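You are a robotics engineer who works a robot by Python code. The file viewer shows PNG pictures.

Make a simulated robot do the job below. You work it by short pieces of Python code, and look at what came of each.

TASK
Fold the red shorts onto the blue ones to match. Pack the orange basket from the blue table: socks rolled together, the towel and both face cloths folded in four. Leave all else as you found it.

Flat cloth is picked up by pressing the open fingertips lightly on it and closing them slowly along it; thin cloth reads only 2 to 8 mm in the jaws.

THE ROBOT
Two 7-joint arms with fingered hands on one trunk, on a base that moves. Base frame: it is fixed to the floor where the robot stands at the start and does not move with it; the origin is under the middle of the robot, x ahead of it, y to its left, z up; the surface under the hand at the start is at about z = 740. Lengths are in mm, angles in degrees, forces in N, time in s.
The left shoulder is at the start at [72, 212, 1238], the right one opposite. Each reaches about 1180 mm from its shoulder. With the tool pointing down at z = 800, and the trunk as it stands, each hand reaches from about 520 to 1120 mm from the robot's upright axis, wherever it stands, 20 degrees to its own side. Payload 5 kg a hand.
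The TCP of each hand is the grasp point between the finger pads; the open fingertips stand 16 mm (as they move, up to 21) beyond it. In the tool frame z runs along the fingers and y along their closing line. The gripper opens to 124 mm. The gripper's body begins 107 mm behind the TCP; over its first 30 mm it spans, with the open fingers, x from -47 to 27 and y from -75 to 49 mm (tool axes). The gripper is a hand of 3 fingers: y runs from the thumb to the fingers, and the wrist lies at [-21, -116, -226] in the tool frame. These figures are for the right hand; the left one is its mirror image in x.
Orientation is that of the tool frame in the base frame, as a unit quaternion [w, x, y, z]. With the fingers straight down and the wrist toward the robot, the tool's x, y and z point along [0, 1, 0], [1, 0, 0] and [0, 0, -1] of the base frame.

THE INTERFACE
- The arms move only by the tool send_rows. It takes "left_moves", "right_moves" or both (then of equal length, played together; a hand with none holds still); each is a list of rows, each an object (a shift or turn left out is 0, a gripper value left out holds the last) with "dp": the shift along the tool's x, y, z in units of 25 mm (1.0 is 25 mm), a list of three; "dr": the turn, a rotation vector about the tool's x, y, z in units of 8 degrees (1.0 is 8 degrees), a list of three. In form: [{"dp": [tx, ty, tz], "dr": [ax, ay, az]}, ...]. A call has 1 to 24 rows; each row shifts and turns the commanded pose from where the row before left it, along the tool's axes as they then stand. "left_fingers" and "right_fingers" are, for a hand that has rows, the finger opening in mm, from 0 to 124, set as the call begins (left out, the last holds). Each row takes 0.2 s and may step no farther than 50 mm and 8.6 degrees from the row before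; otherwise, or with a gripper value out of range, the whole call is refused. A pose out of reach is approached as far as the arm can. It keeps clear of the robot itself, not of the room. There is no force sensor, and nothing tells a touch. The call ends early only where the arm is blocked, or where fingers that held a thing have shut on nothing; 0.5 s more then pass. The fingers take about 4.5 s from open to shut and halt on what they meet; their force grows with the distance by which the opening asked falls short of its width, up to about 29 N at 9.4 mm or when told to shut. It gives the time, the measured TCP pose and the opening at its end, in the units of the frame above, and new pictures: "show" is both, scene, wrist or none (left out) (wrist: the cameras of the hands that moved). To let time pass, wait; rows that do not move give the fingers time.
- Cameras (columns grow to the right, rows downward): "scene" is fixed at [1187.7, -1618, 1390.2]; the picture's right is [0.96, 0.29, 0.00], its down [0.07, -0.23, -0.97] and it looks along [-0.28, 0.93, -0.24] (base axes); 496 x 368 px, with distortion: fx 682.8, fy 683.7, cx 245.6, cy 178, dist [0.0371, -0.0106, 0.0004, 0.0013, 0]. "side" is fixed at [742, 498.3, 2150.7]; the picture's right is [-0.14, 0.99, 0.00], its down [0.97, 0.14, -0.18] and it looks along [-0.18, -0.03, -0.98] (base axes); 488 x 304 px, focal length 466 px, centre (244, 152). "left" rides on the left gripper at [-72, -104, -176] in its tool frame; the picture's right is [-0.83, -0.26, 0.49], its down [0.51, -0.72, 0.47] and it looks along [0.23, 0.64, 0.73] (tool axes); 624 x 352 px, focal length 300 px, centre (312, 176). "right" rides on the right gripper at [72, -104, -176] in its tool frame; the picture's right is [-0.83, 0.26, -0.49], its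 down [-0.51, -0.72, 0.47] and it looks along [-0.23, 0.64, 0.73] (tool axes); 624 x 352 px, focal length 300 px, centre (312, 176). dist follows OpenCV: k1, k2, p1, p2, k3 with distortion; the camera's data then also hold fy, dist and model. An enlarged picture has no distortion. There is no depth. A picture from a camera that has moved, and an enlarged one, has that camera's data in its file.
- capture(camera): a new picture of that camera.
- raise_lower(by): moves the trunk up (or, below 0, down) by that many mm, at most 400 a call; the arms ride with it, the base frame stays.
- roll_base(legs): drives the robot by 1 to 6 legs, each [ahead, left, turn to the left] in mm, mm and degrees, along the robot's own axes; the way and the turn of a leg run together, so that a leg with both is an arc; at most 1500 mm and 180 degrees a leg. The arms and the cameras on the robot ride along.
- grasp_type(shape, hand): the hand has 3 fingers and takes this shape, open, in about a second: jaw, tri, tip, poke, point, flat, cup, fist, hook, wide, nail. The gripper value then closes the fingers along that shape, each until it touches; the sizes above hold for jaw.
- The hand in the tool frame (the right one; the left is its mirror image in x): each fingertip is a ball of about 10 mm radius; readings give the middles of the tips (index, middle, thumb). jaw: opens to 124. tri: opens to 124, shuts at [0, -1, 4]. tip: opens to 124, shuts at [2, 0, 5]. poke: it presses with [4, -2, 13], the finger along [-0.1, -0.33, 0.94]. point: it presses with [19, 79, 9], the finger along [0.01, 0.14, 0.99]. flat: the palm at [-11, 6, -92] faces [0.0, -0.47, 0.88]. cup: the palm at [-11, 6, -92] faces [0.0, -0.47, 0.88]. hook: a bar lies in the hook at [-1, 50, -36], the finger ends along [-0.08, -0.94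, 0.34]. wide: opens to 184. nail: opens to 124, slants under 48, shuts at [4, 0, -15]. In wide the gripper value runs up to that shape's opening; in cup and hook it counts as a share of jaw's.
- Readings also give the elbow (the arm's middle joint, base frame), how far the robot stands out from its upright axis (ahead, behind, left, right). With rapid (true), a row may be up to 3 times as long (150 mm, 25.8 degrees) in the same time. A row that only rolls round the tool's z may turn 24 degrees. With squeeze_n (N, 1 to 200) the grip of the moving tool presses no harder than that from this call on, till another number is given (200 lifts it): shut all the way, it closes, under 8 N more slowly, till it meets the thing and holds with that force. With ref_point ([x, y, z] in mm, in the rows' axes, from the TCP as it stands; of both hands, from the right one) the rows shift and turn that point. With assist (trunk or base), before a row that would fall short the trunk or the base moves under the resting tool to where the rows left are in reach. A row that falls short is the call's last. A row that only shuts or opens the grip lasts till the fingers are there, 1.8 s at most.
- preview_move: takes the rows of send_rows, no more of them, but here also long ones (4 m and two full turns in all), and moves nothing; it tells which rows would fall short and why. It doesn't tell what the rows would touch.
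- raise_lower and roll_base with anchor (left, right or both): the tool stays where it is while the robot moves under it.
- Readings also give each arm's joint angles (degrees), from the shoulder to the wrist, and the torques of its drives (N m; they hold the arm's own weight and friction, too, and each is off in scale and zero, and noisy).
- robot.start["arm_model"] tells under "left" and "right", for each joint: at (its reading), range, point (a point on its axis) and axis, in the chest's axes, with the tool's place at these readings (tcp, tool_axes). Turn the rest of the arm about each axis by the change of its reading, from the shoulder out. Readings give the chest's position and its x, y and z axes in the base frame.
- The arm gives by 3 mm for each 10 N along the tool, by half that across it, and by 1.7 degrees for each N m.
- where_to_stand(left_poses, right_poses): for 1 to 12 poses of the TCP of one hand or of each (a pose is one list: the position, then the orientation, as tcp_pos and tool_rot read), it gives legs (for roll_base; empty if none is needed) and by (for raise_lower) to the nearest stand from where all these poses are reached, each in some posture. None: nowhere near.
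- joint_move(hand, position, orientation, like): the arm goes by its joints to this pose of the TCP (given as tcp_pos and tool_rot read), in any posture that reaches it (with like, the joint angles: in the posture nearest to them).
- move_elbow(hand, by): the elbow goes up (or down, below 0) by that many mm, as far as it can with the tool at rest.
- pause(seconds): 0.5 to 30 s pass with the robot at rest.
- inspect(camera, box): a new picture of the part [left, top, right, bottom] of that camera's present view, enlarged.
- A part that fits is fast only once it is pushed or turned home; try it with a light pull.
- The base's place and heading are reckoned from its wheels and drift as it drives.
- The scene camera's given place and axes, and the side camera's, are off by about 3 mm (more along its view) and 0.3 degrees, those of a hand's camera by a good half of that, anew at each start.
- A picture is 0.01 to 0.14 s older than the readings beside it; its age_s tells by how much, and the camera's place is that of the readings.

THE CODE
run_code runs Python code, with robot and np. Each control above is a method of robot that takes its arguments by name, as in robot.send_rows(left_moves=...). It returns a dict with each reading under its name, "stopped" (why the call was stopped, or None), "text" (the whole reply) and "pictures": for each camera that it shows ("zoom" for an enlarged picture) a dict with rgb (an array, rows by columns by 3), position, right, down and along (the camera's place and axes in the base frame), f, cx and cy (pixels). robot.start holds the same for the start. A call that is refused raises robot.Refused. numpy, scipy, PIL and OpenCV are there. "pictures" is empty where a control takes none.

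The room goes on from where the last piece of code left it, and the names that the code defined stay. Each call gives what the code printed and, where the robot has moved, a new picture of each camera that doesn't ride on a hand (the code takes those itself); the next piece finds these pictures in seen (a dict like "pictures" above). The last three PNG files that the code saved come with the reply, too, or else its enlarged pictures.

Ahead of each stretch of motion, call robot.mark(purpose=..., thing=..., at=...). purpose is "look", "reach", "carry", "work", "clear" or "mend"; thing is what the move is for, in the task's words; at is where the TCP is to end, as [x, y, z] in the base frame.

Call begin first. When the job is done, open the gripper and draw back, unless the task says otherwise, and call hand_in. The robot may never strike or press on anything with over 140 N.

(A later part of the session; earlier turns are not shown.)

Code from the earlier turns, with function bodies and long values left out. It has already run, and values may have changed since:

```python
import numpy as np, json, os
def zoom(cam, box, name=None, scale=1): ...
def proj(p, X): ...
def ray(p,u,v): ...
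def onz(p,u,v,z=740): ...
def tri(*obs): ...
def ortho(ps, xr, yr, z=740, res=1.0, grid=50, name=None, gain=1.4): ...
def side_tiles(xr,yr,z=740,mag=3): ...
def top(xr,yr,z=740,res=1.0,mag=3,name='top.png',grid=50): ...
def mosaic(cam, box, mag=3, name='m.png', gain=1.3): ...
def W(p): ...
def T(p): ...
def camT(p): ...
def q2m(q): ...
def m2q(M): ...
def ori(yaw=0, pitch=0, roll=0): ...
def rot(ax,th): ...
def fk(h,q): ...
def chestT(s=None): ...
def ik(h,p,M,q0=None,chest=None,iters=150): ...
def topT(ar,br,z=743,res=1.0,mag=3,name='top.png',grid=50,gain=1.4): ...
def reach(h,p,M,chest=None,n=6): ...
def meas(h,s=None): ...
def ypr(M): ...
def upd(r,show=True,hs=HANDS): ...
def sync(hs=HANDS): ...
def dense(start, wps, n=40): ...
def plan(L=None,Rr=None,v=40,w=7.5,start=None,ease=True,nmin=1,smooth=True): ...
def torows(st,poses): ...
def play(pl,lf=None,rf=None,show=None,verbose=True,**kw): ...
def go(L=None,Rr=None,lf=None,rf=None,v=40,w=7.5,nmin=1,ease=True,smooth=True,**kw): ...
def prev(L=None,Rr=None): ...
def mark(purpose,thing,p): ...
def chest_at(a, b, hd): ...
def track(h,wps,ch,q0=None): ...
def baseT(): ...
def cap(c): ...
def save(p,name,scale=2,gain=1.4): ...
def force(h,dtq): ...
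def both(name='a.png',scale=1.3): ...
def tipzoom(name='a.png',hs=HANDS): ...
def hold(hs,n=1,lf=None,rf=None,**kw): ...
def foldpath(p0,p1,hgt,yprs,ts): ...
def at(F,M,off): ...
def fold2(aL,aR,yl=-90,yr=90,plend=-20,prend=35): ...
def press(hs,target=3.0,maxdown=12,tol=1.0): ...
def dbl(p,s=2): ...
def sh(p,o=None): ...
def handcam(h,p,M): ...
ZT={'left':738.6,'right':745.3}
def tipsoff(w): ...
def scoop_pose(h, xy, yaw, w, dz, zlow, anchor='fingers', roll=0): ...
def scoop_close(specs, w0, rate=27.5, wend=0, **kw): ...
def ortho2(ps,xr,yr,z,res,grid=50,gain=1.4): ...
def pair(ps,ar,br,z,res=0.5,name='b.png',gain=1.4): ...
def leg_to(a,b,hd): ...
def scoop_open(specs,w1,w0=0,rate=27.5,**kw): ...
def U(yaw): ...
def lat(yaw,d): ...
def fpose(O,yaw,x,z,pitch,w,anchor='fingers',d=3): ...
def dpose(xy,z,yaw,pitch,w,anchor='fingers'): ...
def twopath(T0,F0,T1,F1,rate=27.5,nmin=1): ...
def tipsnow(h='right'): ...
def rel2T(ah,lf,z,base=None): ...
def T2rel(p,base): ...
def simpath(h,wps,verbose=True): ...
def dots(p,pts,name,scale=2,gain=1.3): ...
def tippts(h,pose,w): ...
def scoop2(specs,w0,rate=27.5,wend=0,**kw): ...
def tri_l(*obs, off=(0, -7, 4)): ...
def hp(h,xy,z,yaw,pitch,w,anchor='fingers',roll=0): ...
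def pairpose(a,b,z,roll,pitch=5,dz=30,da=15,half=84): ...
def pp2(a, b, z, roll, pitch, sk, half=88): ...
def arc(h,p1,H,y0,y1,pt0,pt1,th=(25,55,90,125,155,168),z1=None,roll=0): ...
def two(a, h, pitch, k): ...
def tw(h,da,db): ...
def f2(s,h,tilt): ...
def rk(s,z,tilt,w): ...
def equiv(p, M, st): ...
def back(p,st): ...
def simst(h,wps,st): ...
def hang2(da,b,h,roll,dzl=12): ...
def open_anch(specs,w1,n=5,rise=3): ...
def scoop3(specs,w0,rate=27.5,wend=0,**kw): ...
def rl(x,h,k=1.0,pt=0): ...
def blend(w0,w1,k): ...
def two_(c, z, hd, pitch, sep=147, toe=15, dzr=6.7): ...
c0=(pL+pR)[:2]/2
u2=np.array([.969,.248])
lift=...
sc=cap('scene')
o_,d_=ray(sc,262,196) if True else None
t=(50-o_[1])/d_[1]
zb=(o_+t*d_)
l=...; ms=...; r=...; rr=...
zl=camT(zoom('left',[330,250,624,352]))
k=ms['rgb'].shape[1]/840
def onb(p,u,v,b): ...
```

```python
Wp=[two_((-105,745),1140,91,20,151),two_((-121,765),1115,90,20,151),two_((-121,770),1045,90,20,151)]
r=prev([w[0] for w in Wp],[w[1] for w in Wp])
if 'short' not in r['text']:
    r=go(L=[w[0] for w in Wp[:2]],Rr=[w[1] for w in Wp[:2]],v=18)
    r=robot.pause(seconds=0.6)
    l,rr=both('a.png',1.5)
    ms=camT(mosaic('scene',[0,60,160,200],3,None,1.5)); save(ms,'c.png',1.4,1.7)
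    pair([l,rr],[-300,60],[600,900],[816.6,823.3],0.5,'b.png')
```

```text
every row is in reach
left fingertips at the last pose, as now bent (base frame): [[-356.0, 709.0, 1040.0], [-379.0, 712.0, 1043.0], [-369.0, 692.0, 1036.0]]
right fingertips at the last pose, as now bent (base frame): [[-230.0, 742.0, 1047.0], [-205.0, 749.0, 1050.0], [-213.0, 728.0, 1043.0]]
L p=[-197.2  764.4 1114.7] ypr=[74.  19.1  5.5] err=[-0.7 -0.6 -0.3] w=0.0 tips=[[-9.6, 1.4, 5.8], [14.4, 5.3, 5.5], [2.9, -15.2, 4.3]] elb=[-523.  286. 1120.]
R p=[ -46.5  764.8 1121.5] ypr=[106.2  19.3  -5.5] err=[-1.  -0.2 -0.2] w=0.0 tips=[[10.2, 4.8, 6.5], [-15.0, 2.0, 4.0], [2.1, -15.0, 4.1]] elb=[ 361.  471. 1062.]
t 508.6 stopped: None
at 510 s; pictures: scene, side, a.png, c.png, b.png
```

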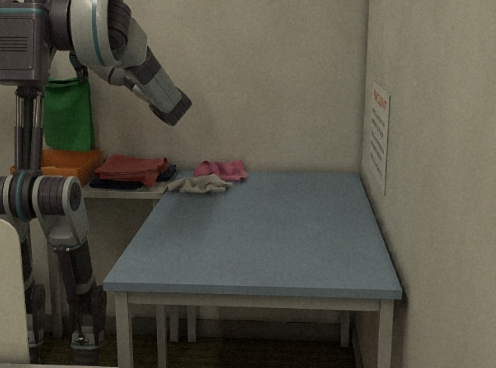

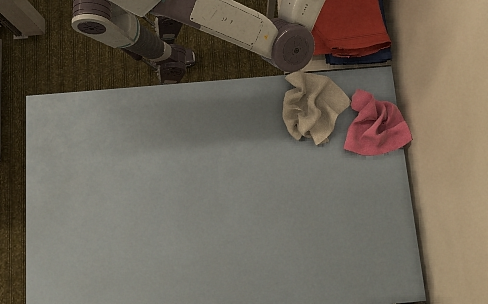

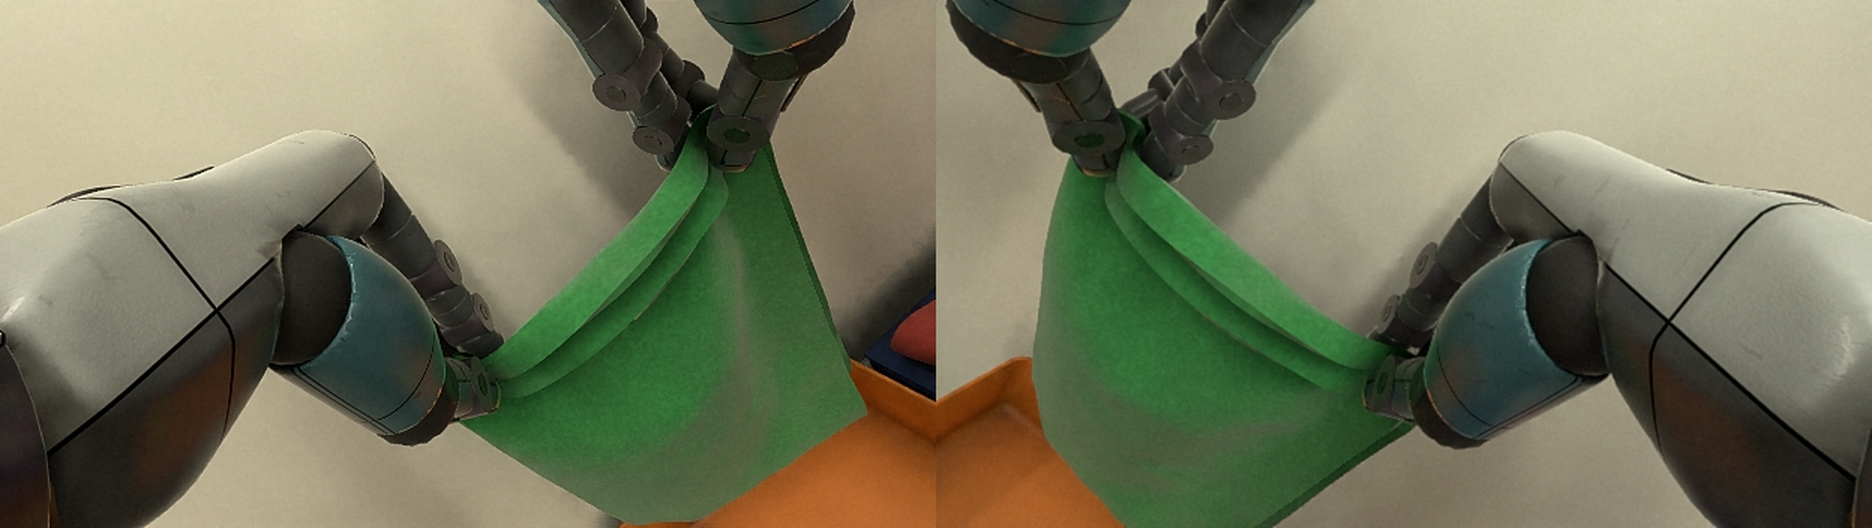

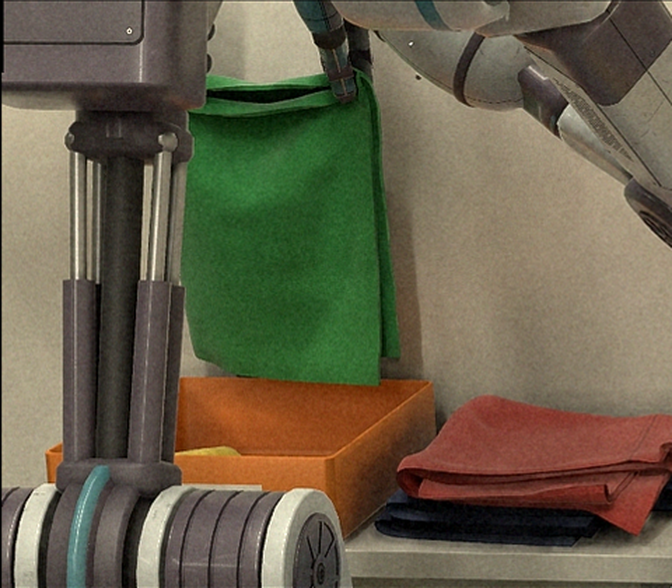

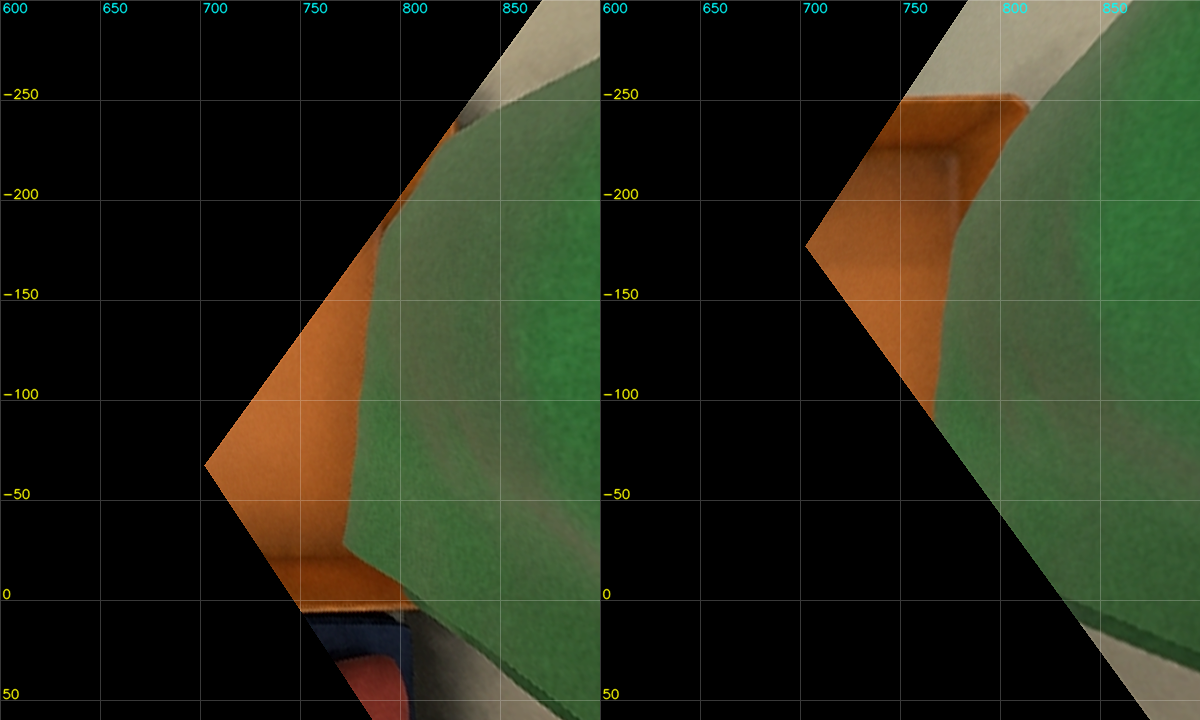

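```python
Wp=[two_((-123,755),1090,90,20,151),two_((-123,762),1055,90,20,151),two_((-123,778),1035,90,20,151)]
r=go(L=[w[0] for w in Wp],Rr=[w[1] for w in Wp],v=14)
l,rr=both('a.png',1.5)
ms=camT(mosaic('scene',[0,90,160,200],3,None,1.5)); save(ms,'c.png',1.6,1.7)
pair([l,rr],[-300,60],[600,900],[745,752],0.5,'b.png')
```

```text
L p=[-198.7  777.4 1034.7] ypr=[73.8 19.1  5.6] err=[-0.2 -0.6 -0.3] w=0.0 tips=[[-9.6, 1.4, 5.8], [14.4, 5.3, 5.5], [2.9, -15.2, 4.3]] elb=[-516.  268. 1093.]
R p=[ -48.5  777.4 1041.7] ypr=[106.2  19.3  -5.5] err=[-1.  -0.6  0. ] w=0.0 tips=[[10.2, 4.8, 6.5], [-15.0, 2.0, 4.0], [2.1, -15.0, 4.1]] elb=[ 374.  444. 1031.]
t 512.0 stopped: None
at 515 s; pictures: scene, side, a.png, c.png, b.png
```

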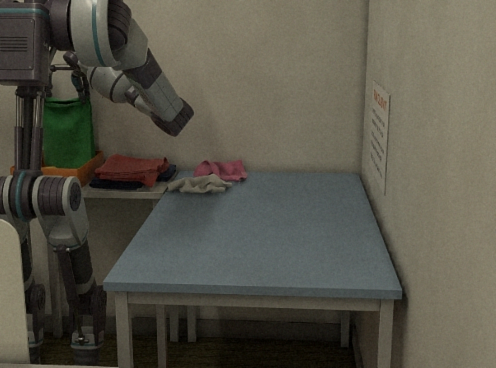

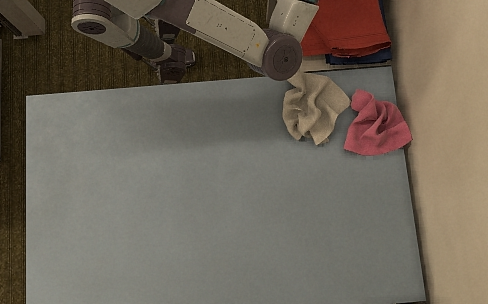

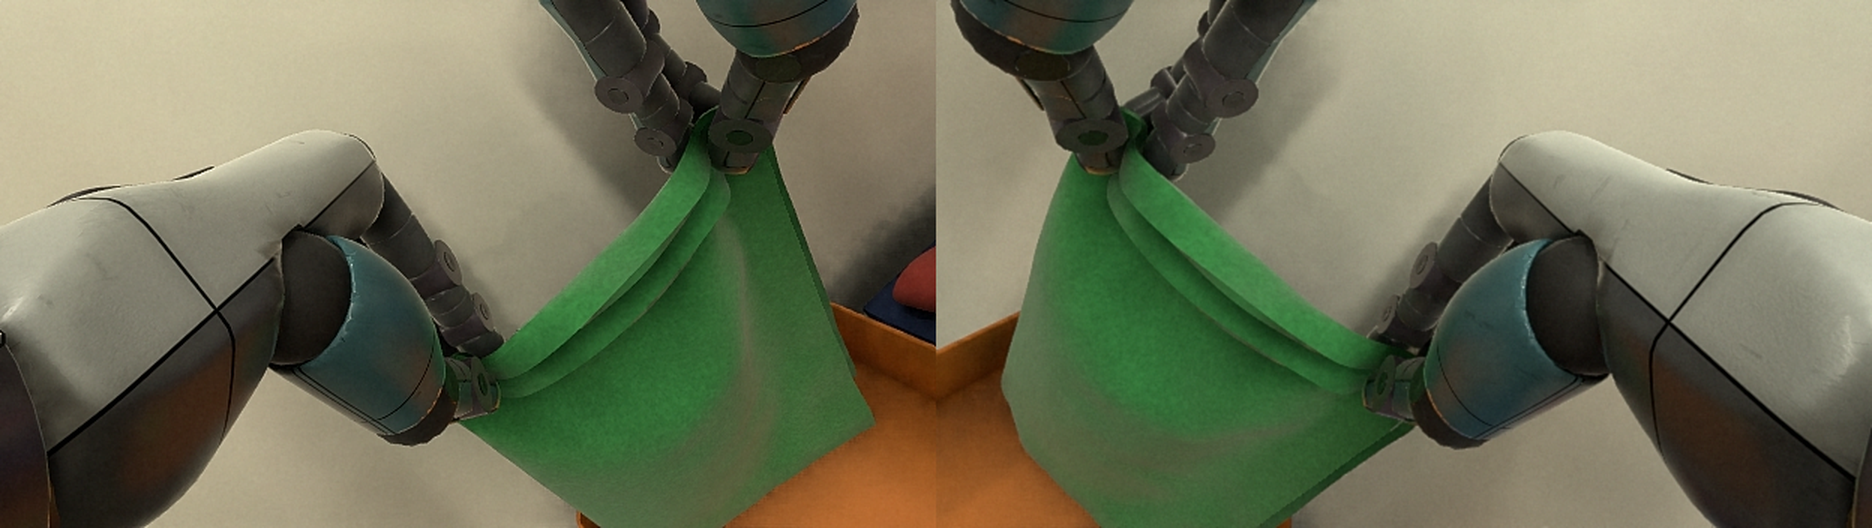

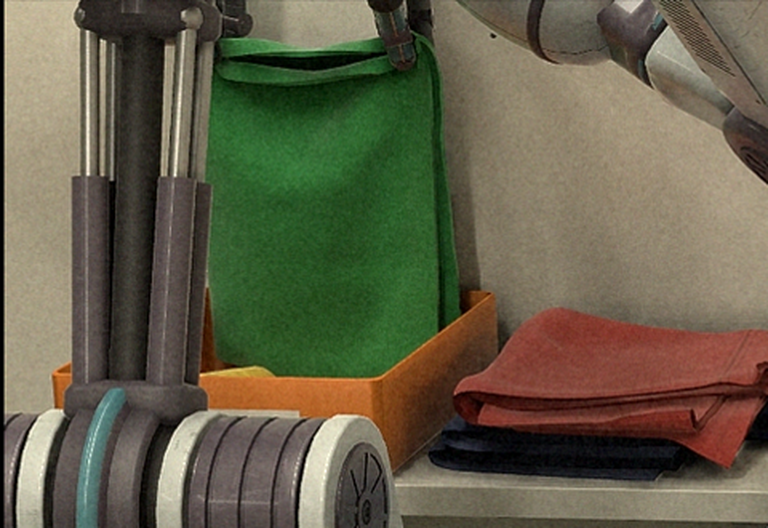

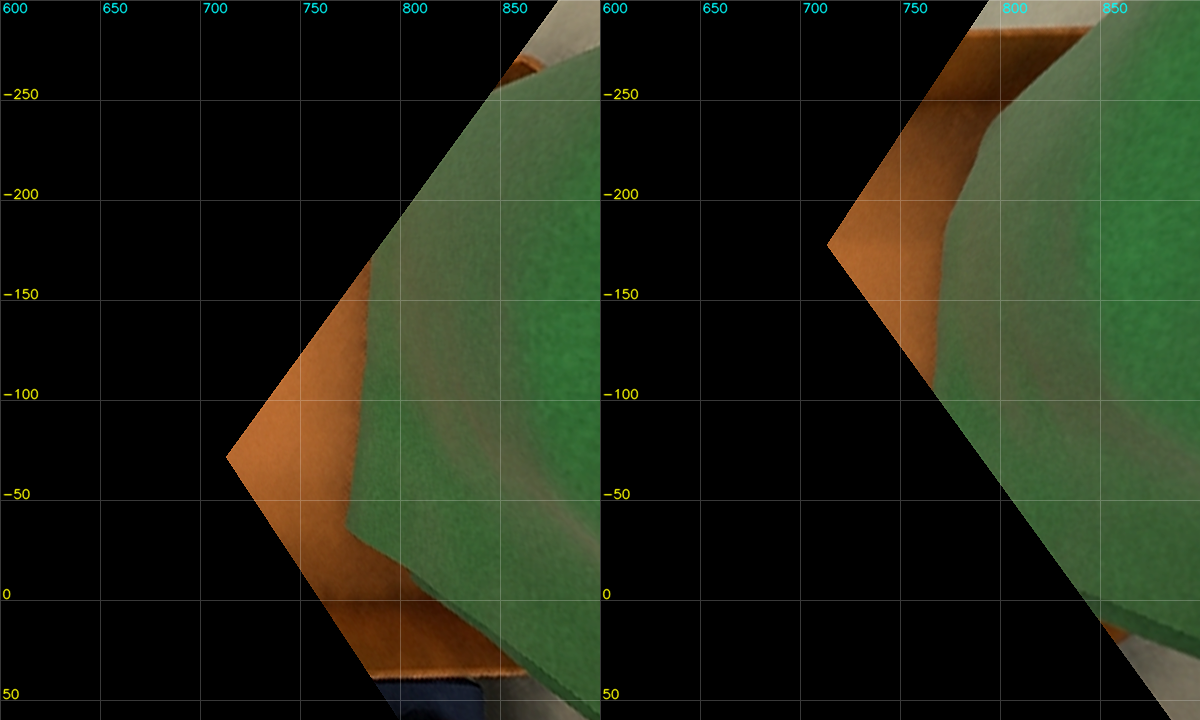

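```python
ZB=742
Wp=[two_((-120,790),1028,90,20,151),two_((-119,789),1017,90,20,151),two_((-119,770),1005,90,19,151),two_((-119,738),984,90,17,151),two_((-119,690),942,90,13,151),two_((-119,643),888,90,8,151)]
r=prev([w[0] for w in Wp[1::2]],[w[1] for w in Wp[1::2]])
if 'short' not in r['text']:
    mark('work','green towel',(-119,735,788))
    r=go(L=[w[0] for w in Wp[:2]],Rr=[w[1] for w in Wp[:2]],v=12,verbose=False)
    r=go(L=[w[0] for w in Wp[2:]],Rr=[w[1] for w in Wp[2:]],v=18)
    l,rr=both('a.png',1.5)
    ms=camT(mosaic('scene',[0,110,130,200],4,None,1.5)); save(ms,'c.png',1.6,1.7)
    pair([l,rr],[-300,60],[560,860],[752,759],0.5,'b.png')
```

```text
every row is in reach
left fingertips at the last pose, as now bent (base frame): [[-325.0, 585.0, 883.0], [-348.0, 589.0, 884.0], [-338.0, 567.0, 882.0]]
right fingertips at the last pose, as now bent (base frame): [[-199.0, 618.0, 889.0], [-175.0, 625.0, 891.0], [-182.0, 603.0, 889.0]]
L p=[-193.8  642.6  888.1] ypr=[75.2  7.5  1.8] err=[ 0.7 -0.4  0.1] w=0.0 tips=[[-9.6, 1.4, 5.8], [14.4, 5.3, 5.5], [2.8, -17.3, 3.1]] elb=[-542.  178. 1080.]
R p=[-44.1 641.8 894.5] ypr=[105.    7.7  -2.2] err=[-0.6 -1.2 -0.2] w=0.0 tips=[[10.2, 4.8, 6.5], [-15.5, 1.2, 3.9], [2.1, -15.0, 4.1]] elb=[398. 356. 961.]
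t 519.3 stopped: None
at 520 s; pictures: scene, side, a.png, c.png, b.png
```

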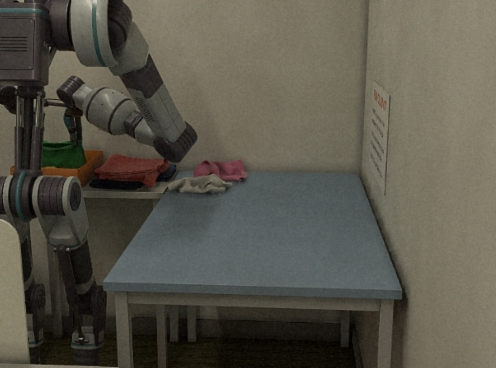

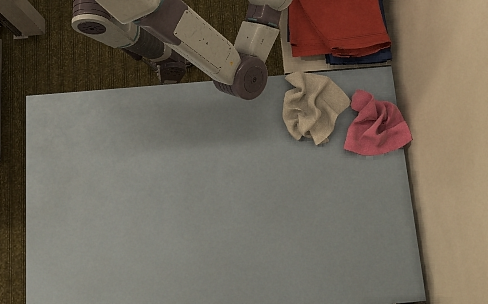

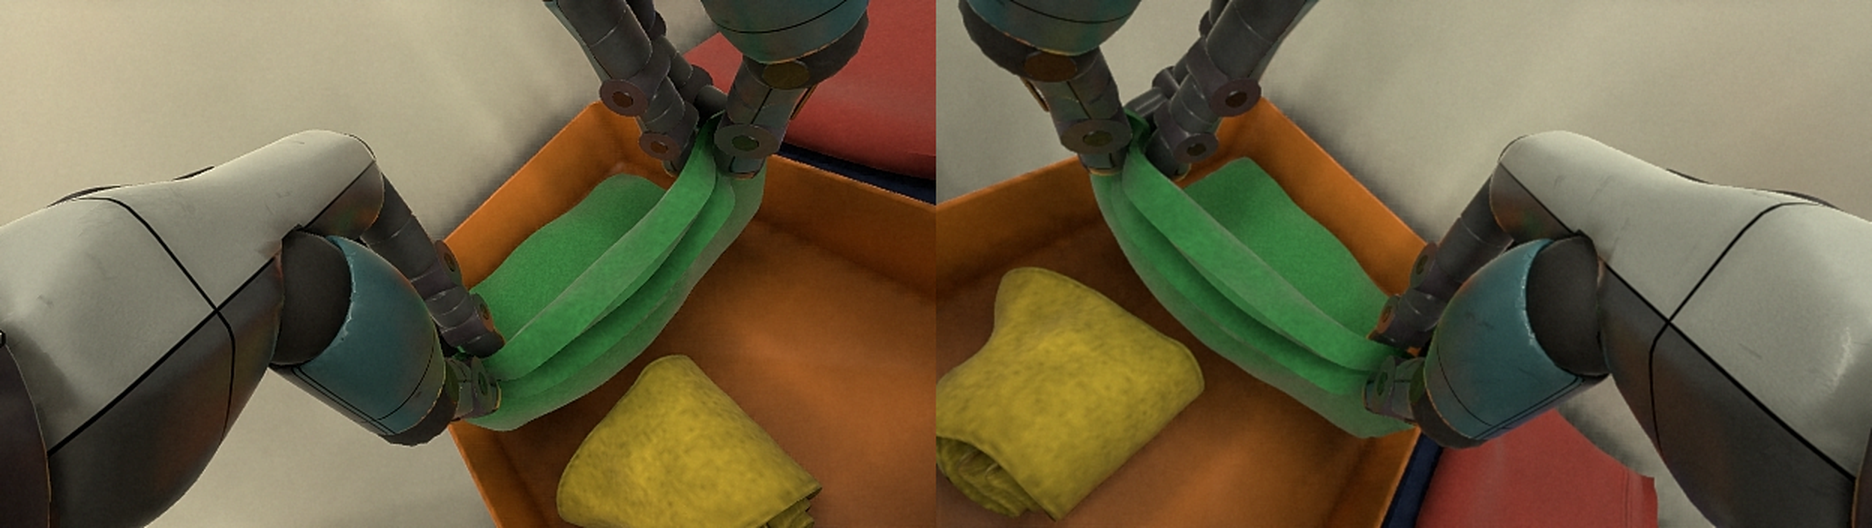

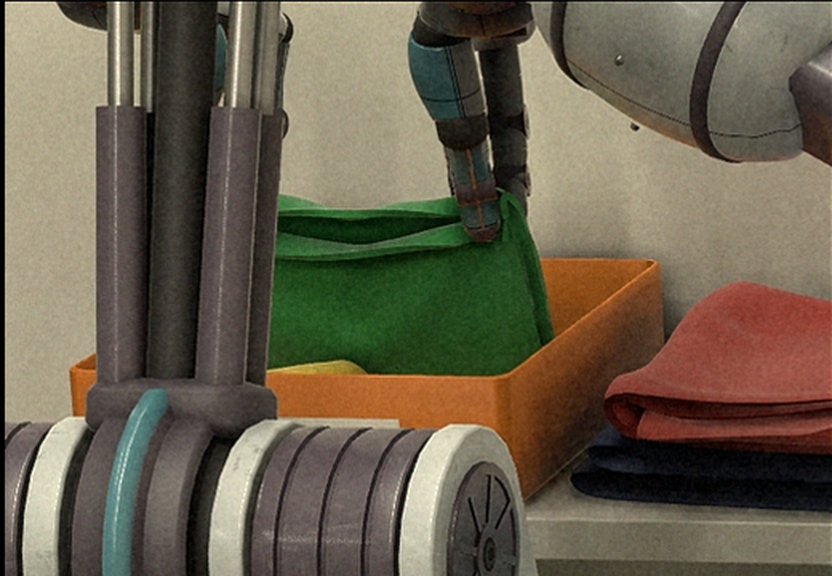

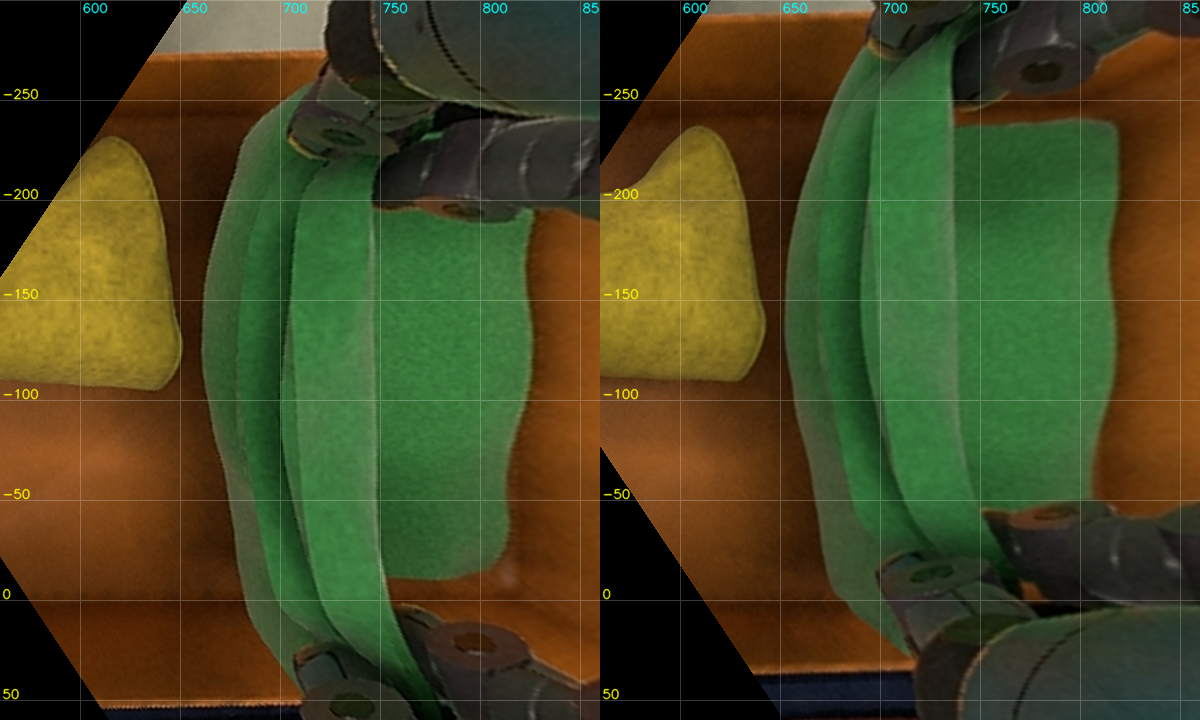

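```python
Wp=[two_((-121,674),ZB+132,90,6,151),two_((-122,703),ZB+103,90,5,151),two_((-122,730),ZB+70,90,4,151),two_((-122,748),ZB+46,90,4,151)]
r=go(L=[w[0] for w in Wp],Rr=[w[1] for w in Wp],v=18)
l,rr=both('a.png',1.5)
pair([l,rr],[-300,60],[600,880],[765,772],0.5,'b.png')
```

```text
L p=[-197.7  747.1  788.4] ypr=[75.1  3.7  0.9] err=[-0.2 -0.9  0.4] w=0.0 tips=[[-9.6, 1.4, 5.8], [14.4, 5.3, 5.5], [2.8, -17.3, 3.1]] elb=[-476.  247. 1030.]
R p=[-47.8 747.4 795.4] ypr=[104.9   3.8  -1.1] err=[-1.3 -0.6  0.7] w=0.0 tips=[[10.2, 4.8, 6.5], [-15.5, 1.2, 3.9], [2.1, -15.0, 4.1]] elb=[368. 380. 969.]
t 522.0 stopped: None
at 522 s; pictures: scene, side, a.png, b.png
```

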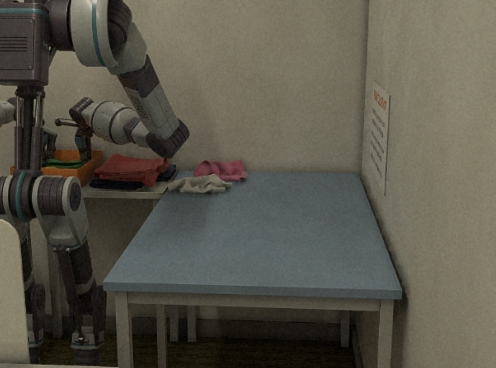

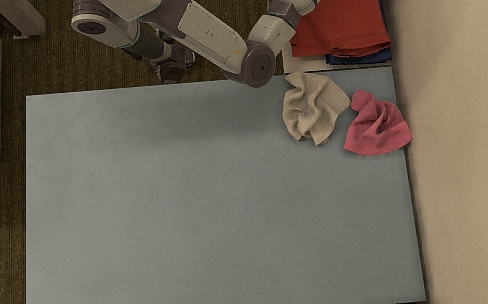

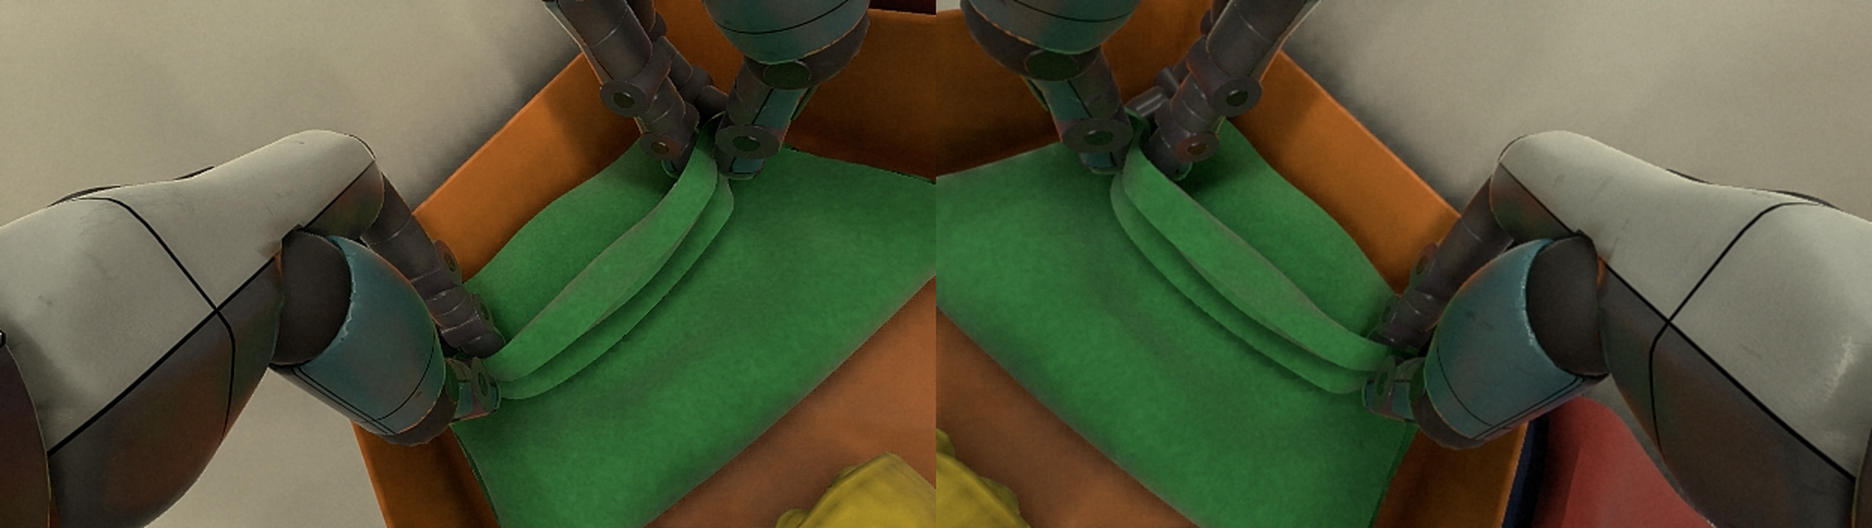

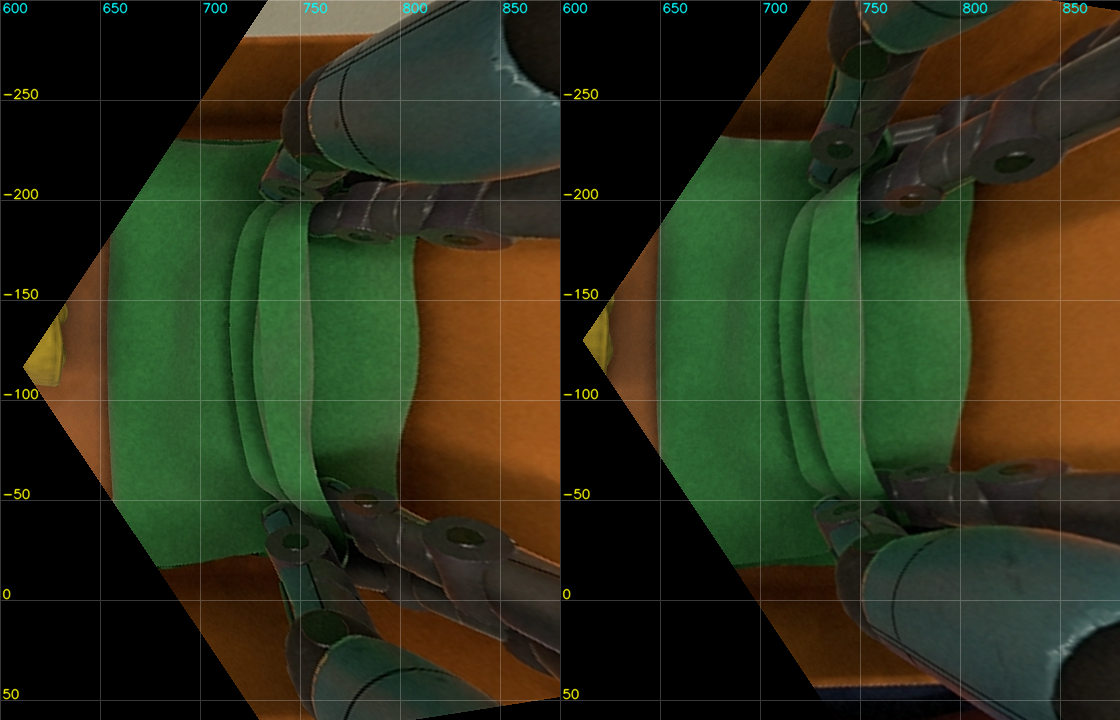

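```python
w_=two_((-122,767),ZB+46,90,12,151)
r=go(L=[w_[0]],Rr=[w_[1]],v=10,verbose=False)
mark('clear','green towel',(-122,760,850))
w2=two_((-122,760),ZB+50,90,14,151)
r=go(L=[w2[0]],Rr=[w2[1]],lf=32,rf=32,nmin=5,verbose=False)
l,rr=both('a.png',1.5)
w3=two_((-122,772),ZB+80,90,18,153)
r=go(L=[w3[0]],Rr=[w3[1]],v=12)
l,rr=both('b.png',1.5)
pair([l,rr],[-300,60],[600,880],[770,777],0.5,'c.png')
```

```text
L p=[-198.2  771.3  821.6] ypr=[74.3 16.9  4.8] err=[ 0.3 -0.7 -0.4] w=31.3 tips=[[-8.9, 26.3, 5.5], [14.9, 25.8, 5.8], [-0.8, -26.6, 4.5]] elb=[-476.  222. 1018.]
R p=[-46.1 772.1 828.4] ypr=[105.5  17.2  -4.6] err=[-0.6  0.1 -0.3] w=33.8 tips=[[7.7, 25.5, 4.6], [-15.0, 25.6, 5.0], [0.4, -27.0, 3.2]] elb=[379. 369. 964.]
t 526.4 stopped: None
at 526 s; pictures: scene, side, a.png, b.png, c.png
```

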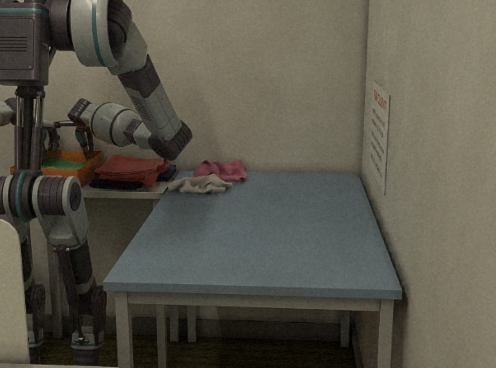

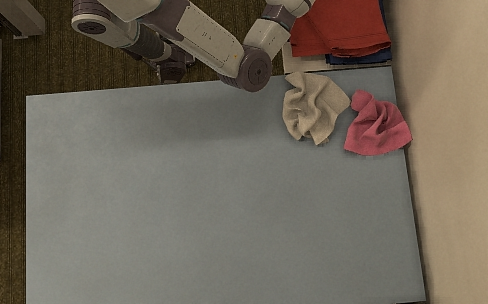

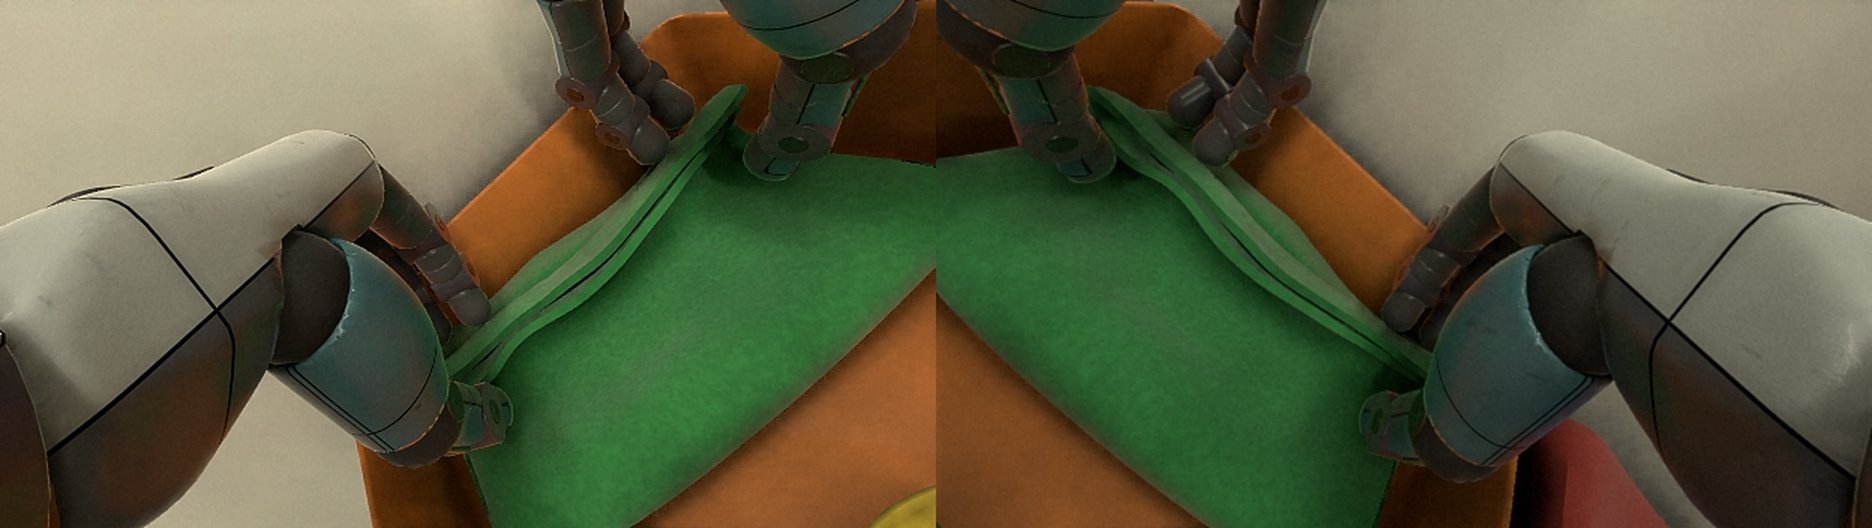

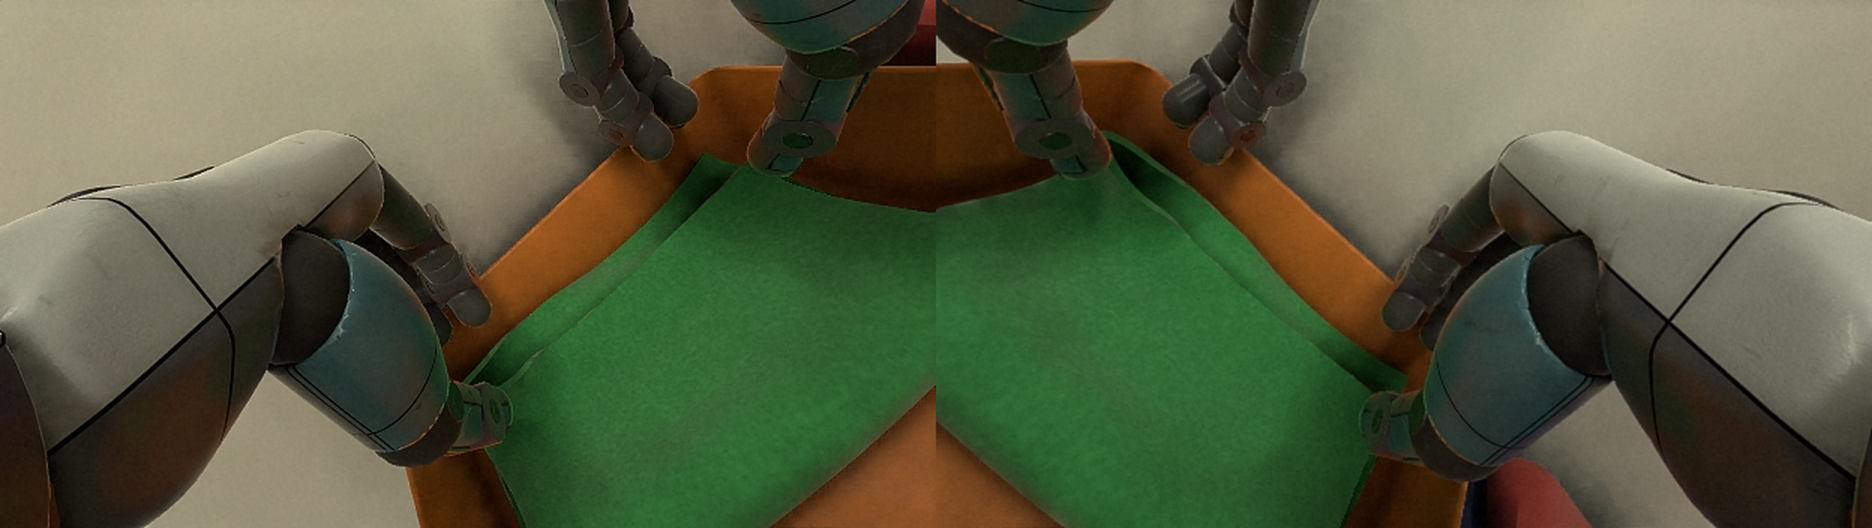

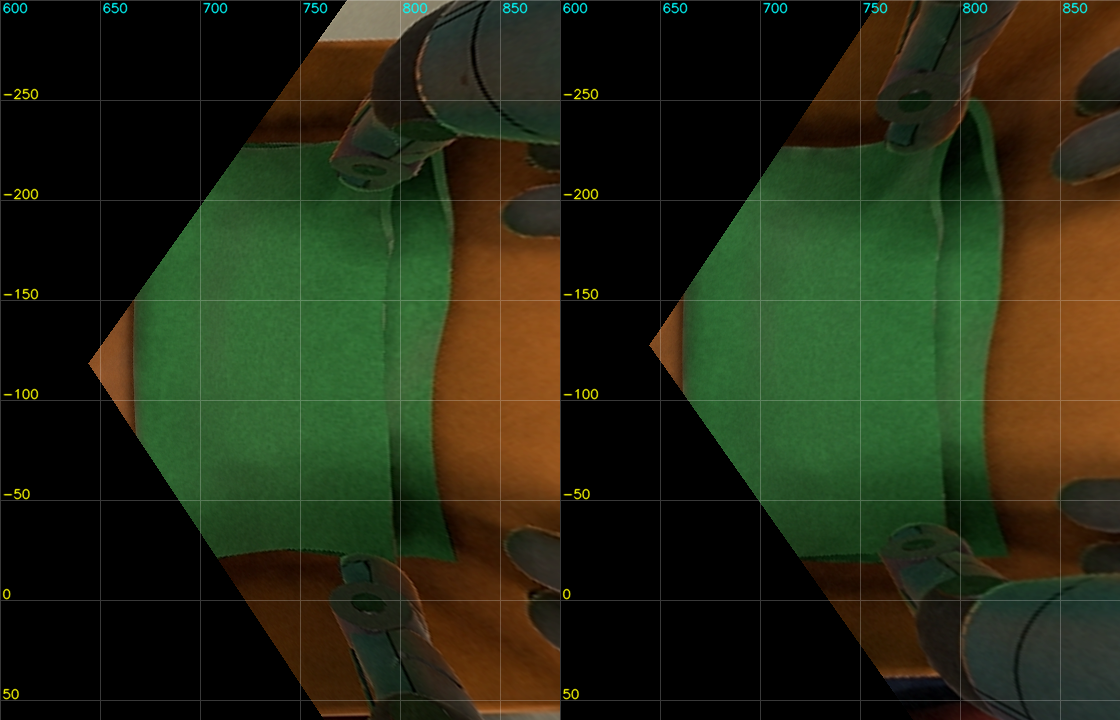

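```python
Lw=[((-190,720,900),ori(80,12)),((-140,600,960),ori(85,5))]
Rw=[((-20,720,910),ori(100,12)),((190,600,990),ori(95,0))]
r=prev(Lw,Rw)
if 'short' not in r['text']:
    mark('clear','green towel',Lw[-1][0])
    r=go(L=Lw,Rr=Rw,lf=45,rf=45,v=36)
    l,rr=both('a.png',1.5)
    ms=camT(mosaic('scene',[70,135,260,205],6,None,1.5)); save(ms,'c.png',1.3,1.7)
    ps,raw=topT((150,680),(430,880),z=760,res=0.5,mag=4,name='b.png')
```

```text
every row is in reach
left fingertips at the last pose, as now bent (base frame): [[-266.0, 580.0, 957.0], [-289.0, 577.0, 957.0], [-267.0, 527.0, 954.0]]
right fingertips at the last pose, as now bent (base frame): [[34.0, 649.0, 985.0], [56.0, 656.0, 985.0], [58.0, 601.0, 987.0]]
L p=[-140.1  599.5  960. ] ypr=[84.9  5.2  0.2] err=[-0.1 -0.5 -0. ] w=43.1 tips=[[-9.2, 32.4, 5.3], [16.4, 31.7, 5.3], [-0.5, -34.1, 4.6]] elb=[-507.  206. 1046.]
R p=[189.6 600.1 989.3] ypr=[94.9  0.2  0.4] err=[-0.4  0.1 -0.7] w=44.3 tips=[[7.9, 32.4, 4.6], [-14.7, 31.5, 5.2], [0.4, -32.7, 3.5]] elb=[ 570.  290. 1021.]
t 529.3 stopped: None
at 529 s; pictures: scene, side, a.png, c.png, b.png
```

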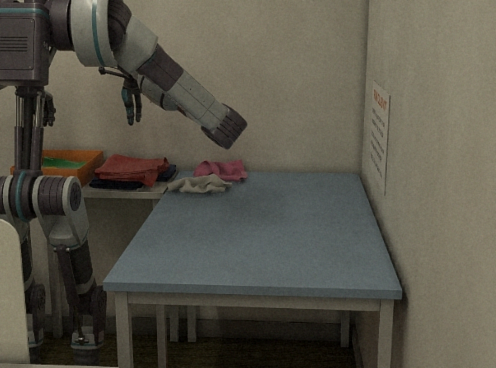

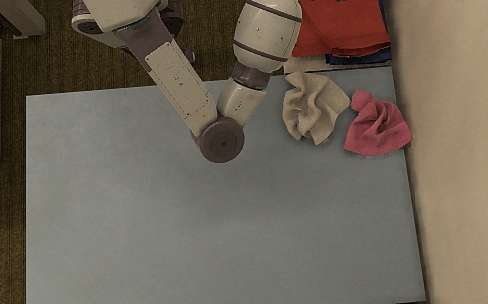

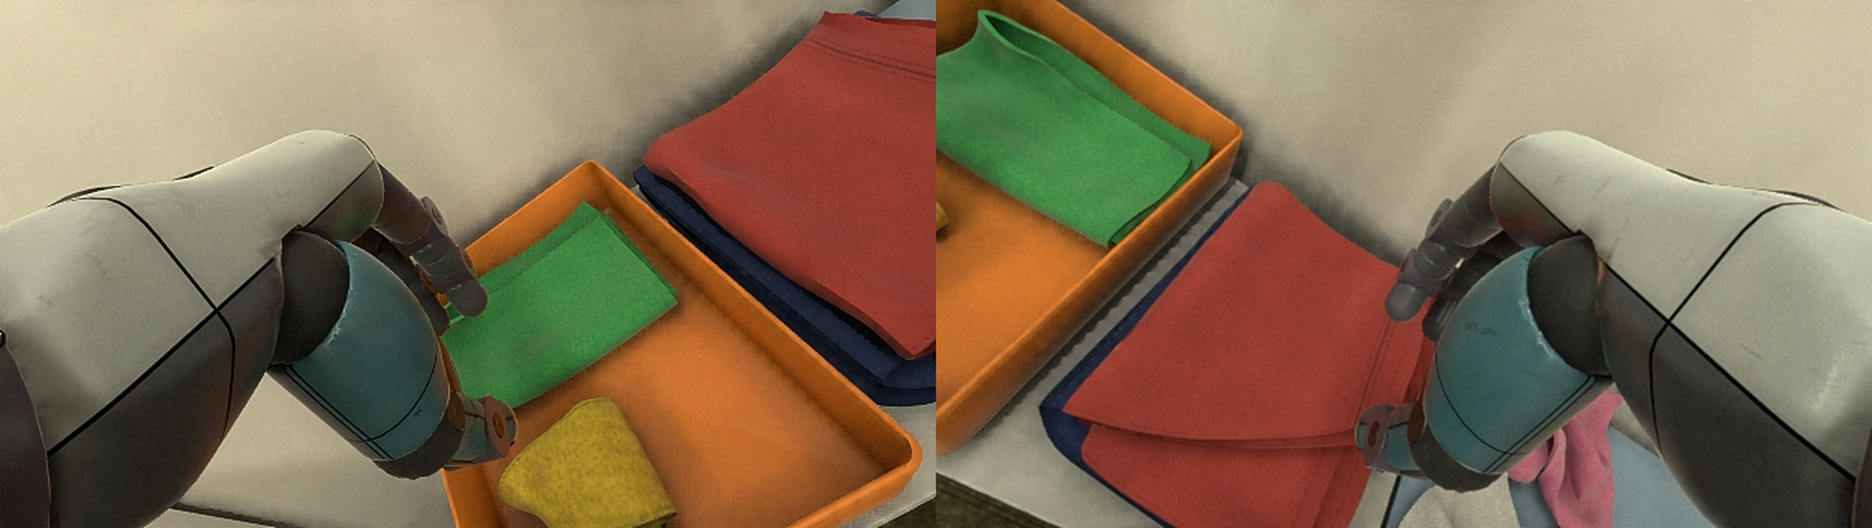

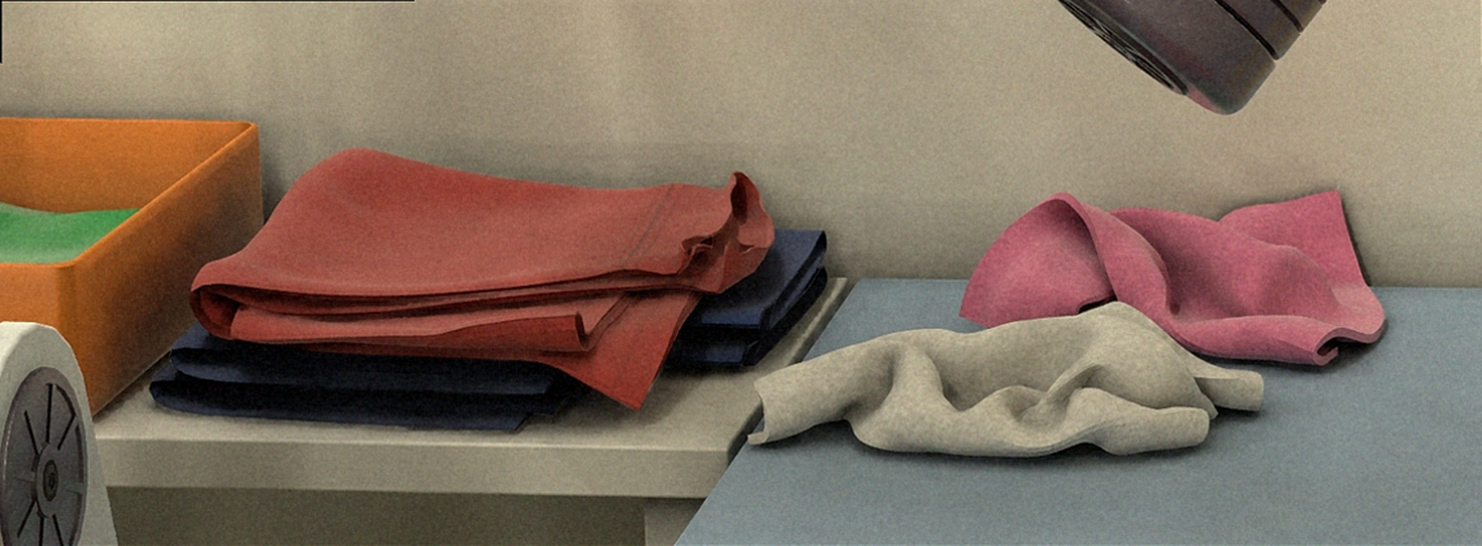

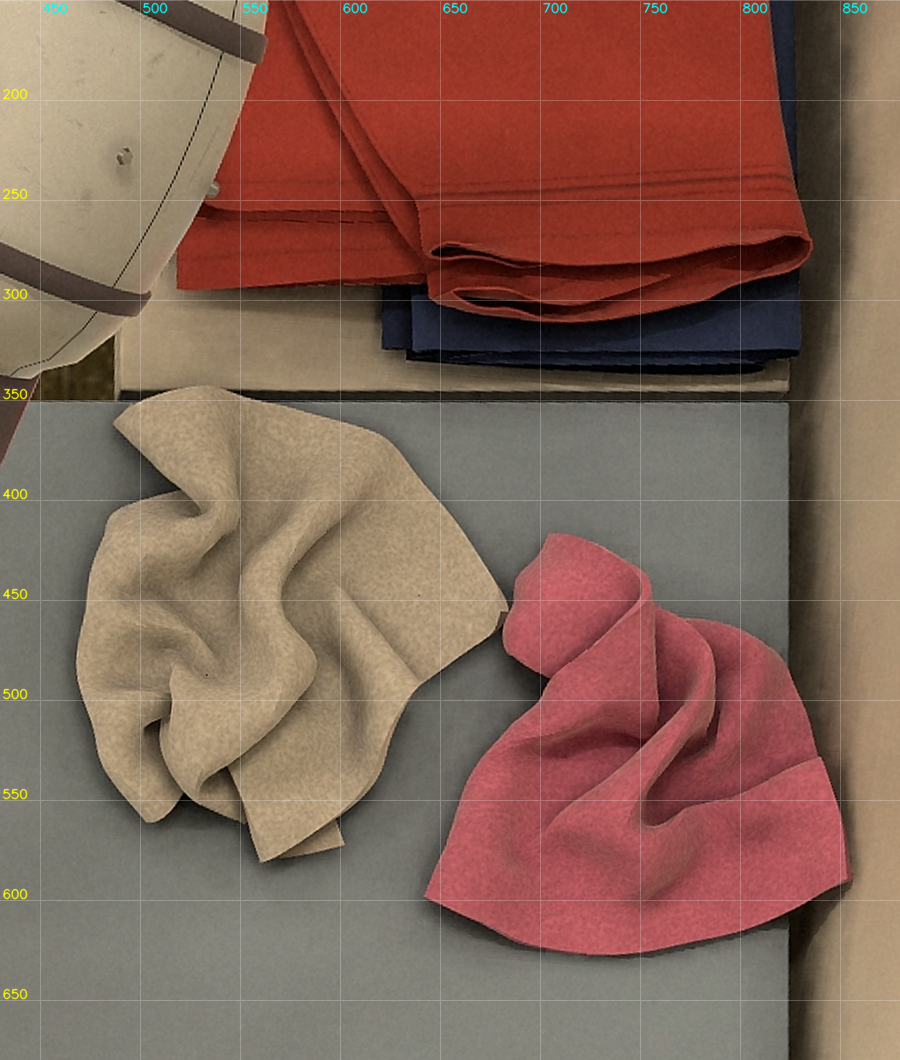

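```python
ps,raw=topT((330,610),(450,700),z=755,res=0.22,mag=6,name='a.png',grid=25,gain=1.5)
ps,raw=topT((400,650),(630,870),z=755,res=0.22,mag=6,name='b.png',grid=25,gain=1.6)
ms=camT(mosaic('scene',[160,152,255,200],6,None,1.5)); save(ms,'c.png',2.6,1.8)
```

```text
at 529 s; pictures: a.png, b.png, c.png
```

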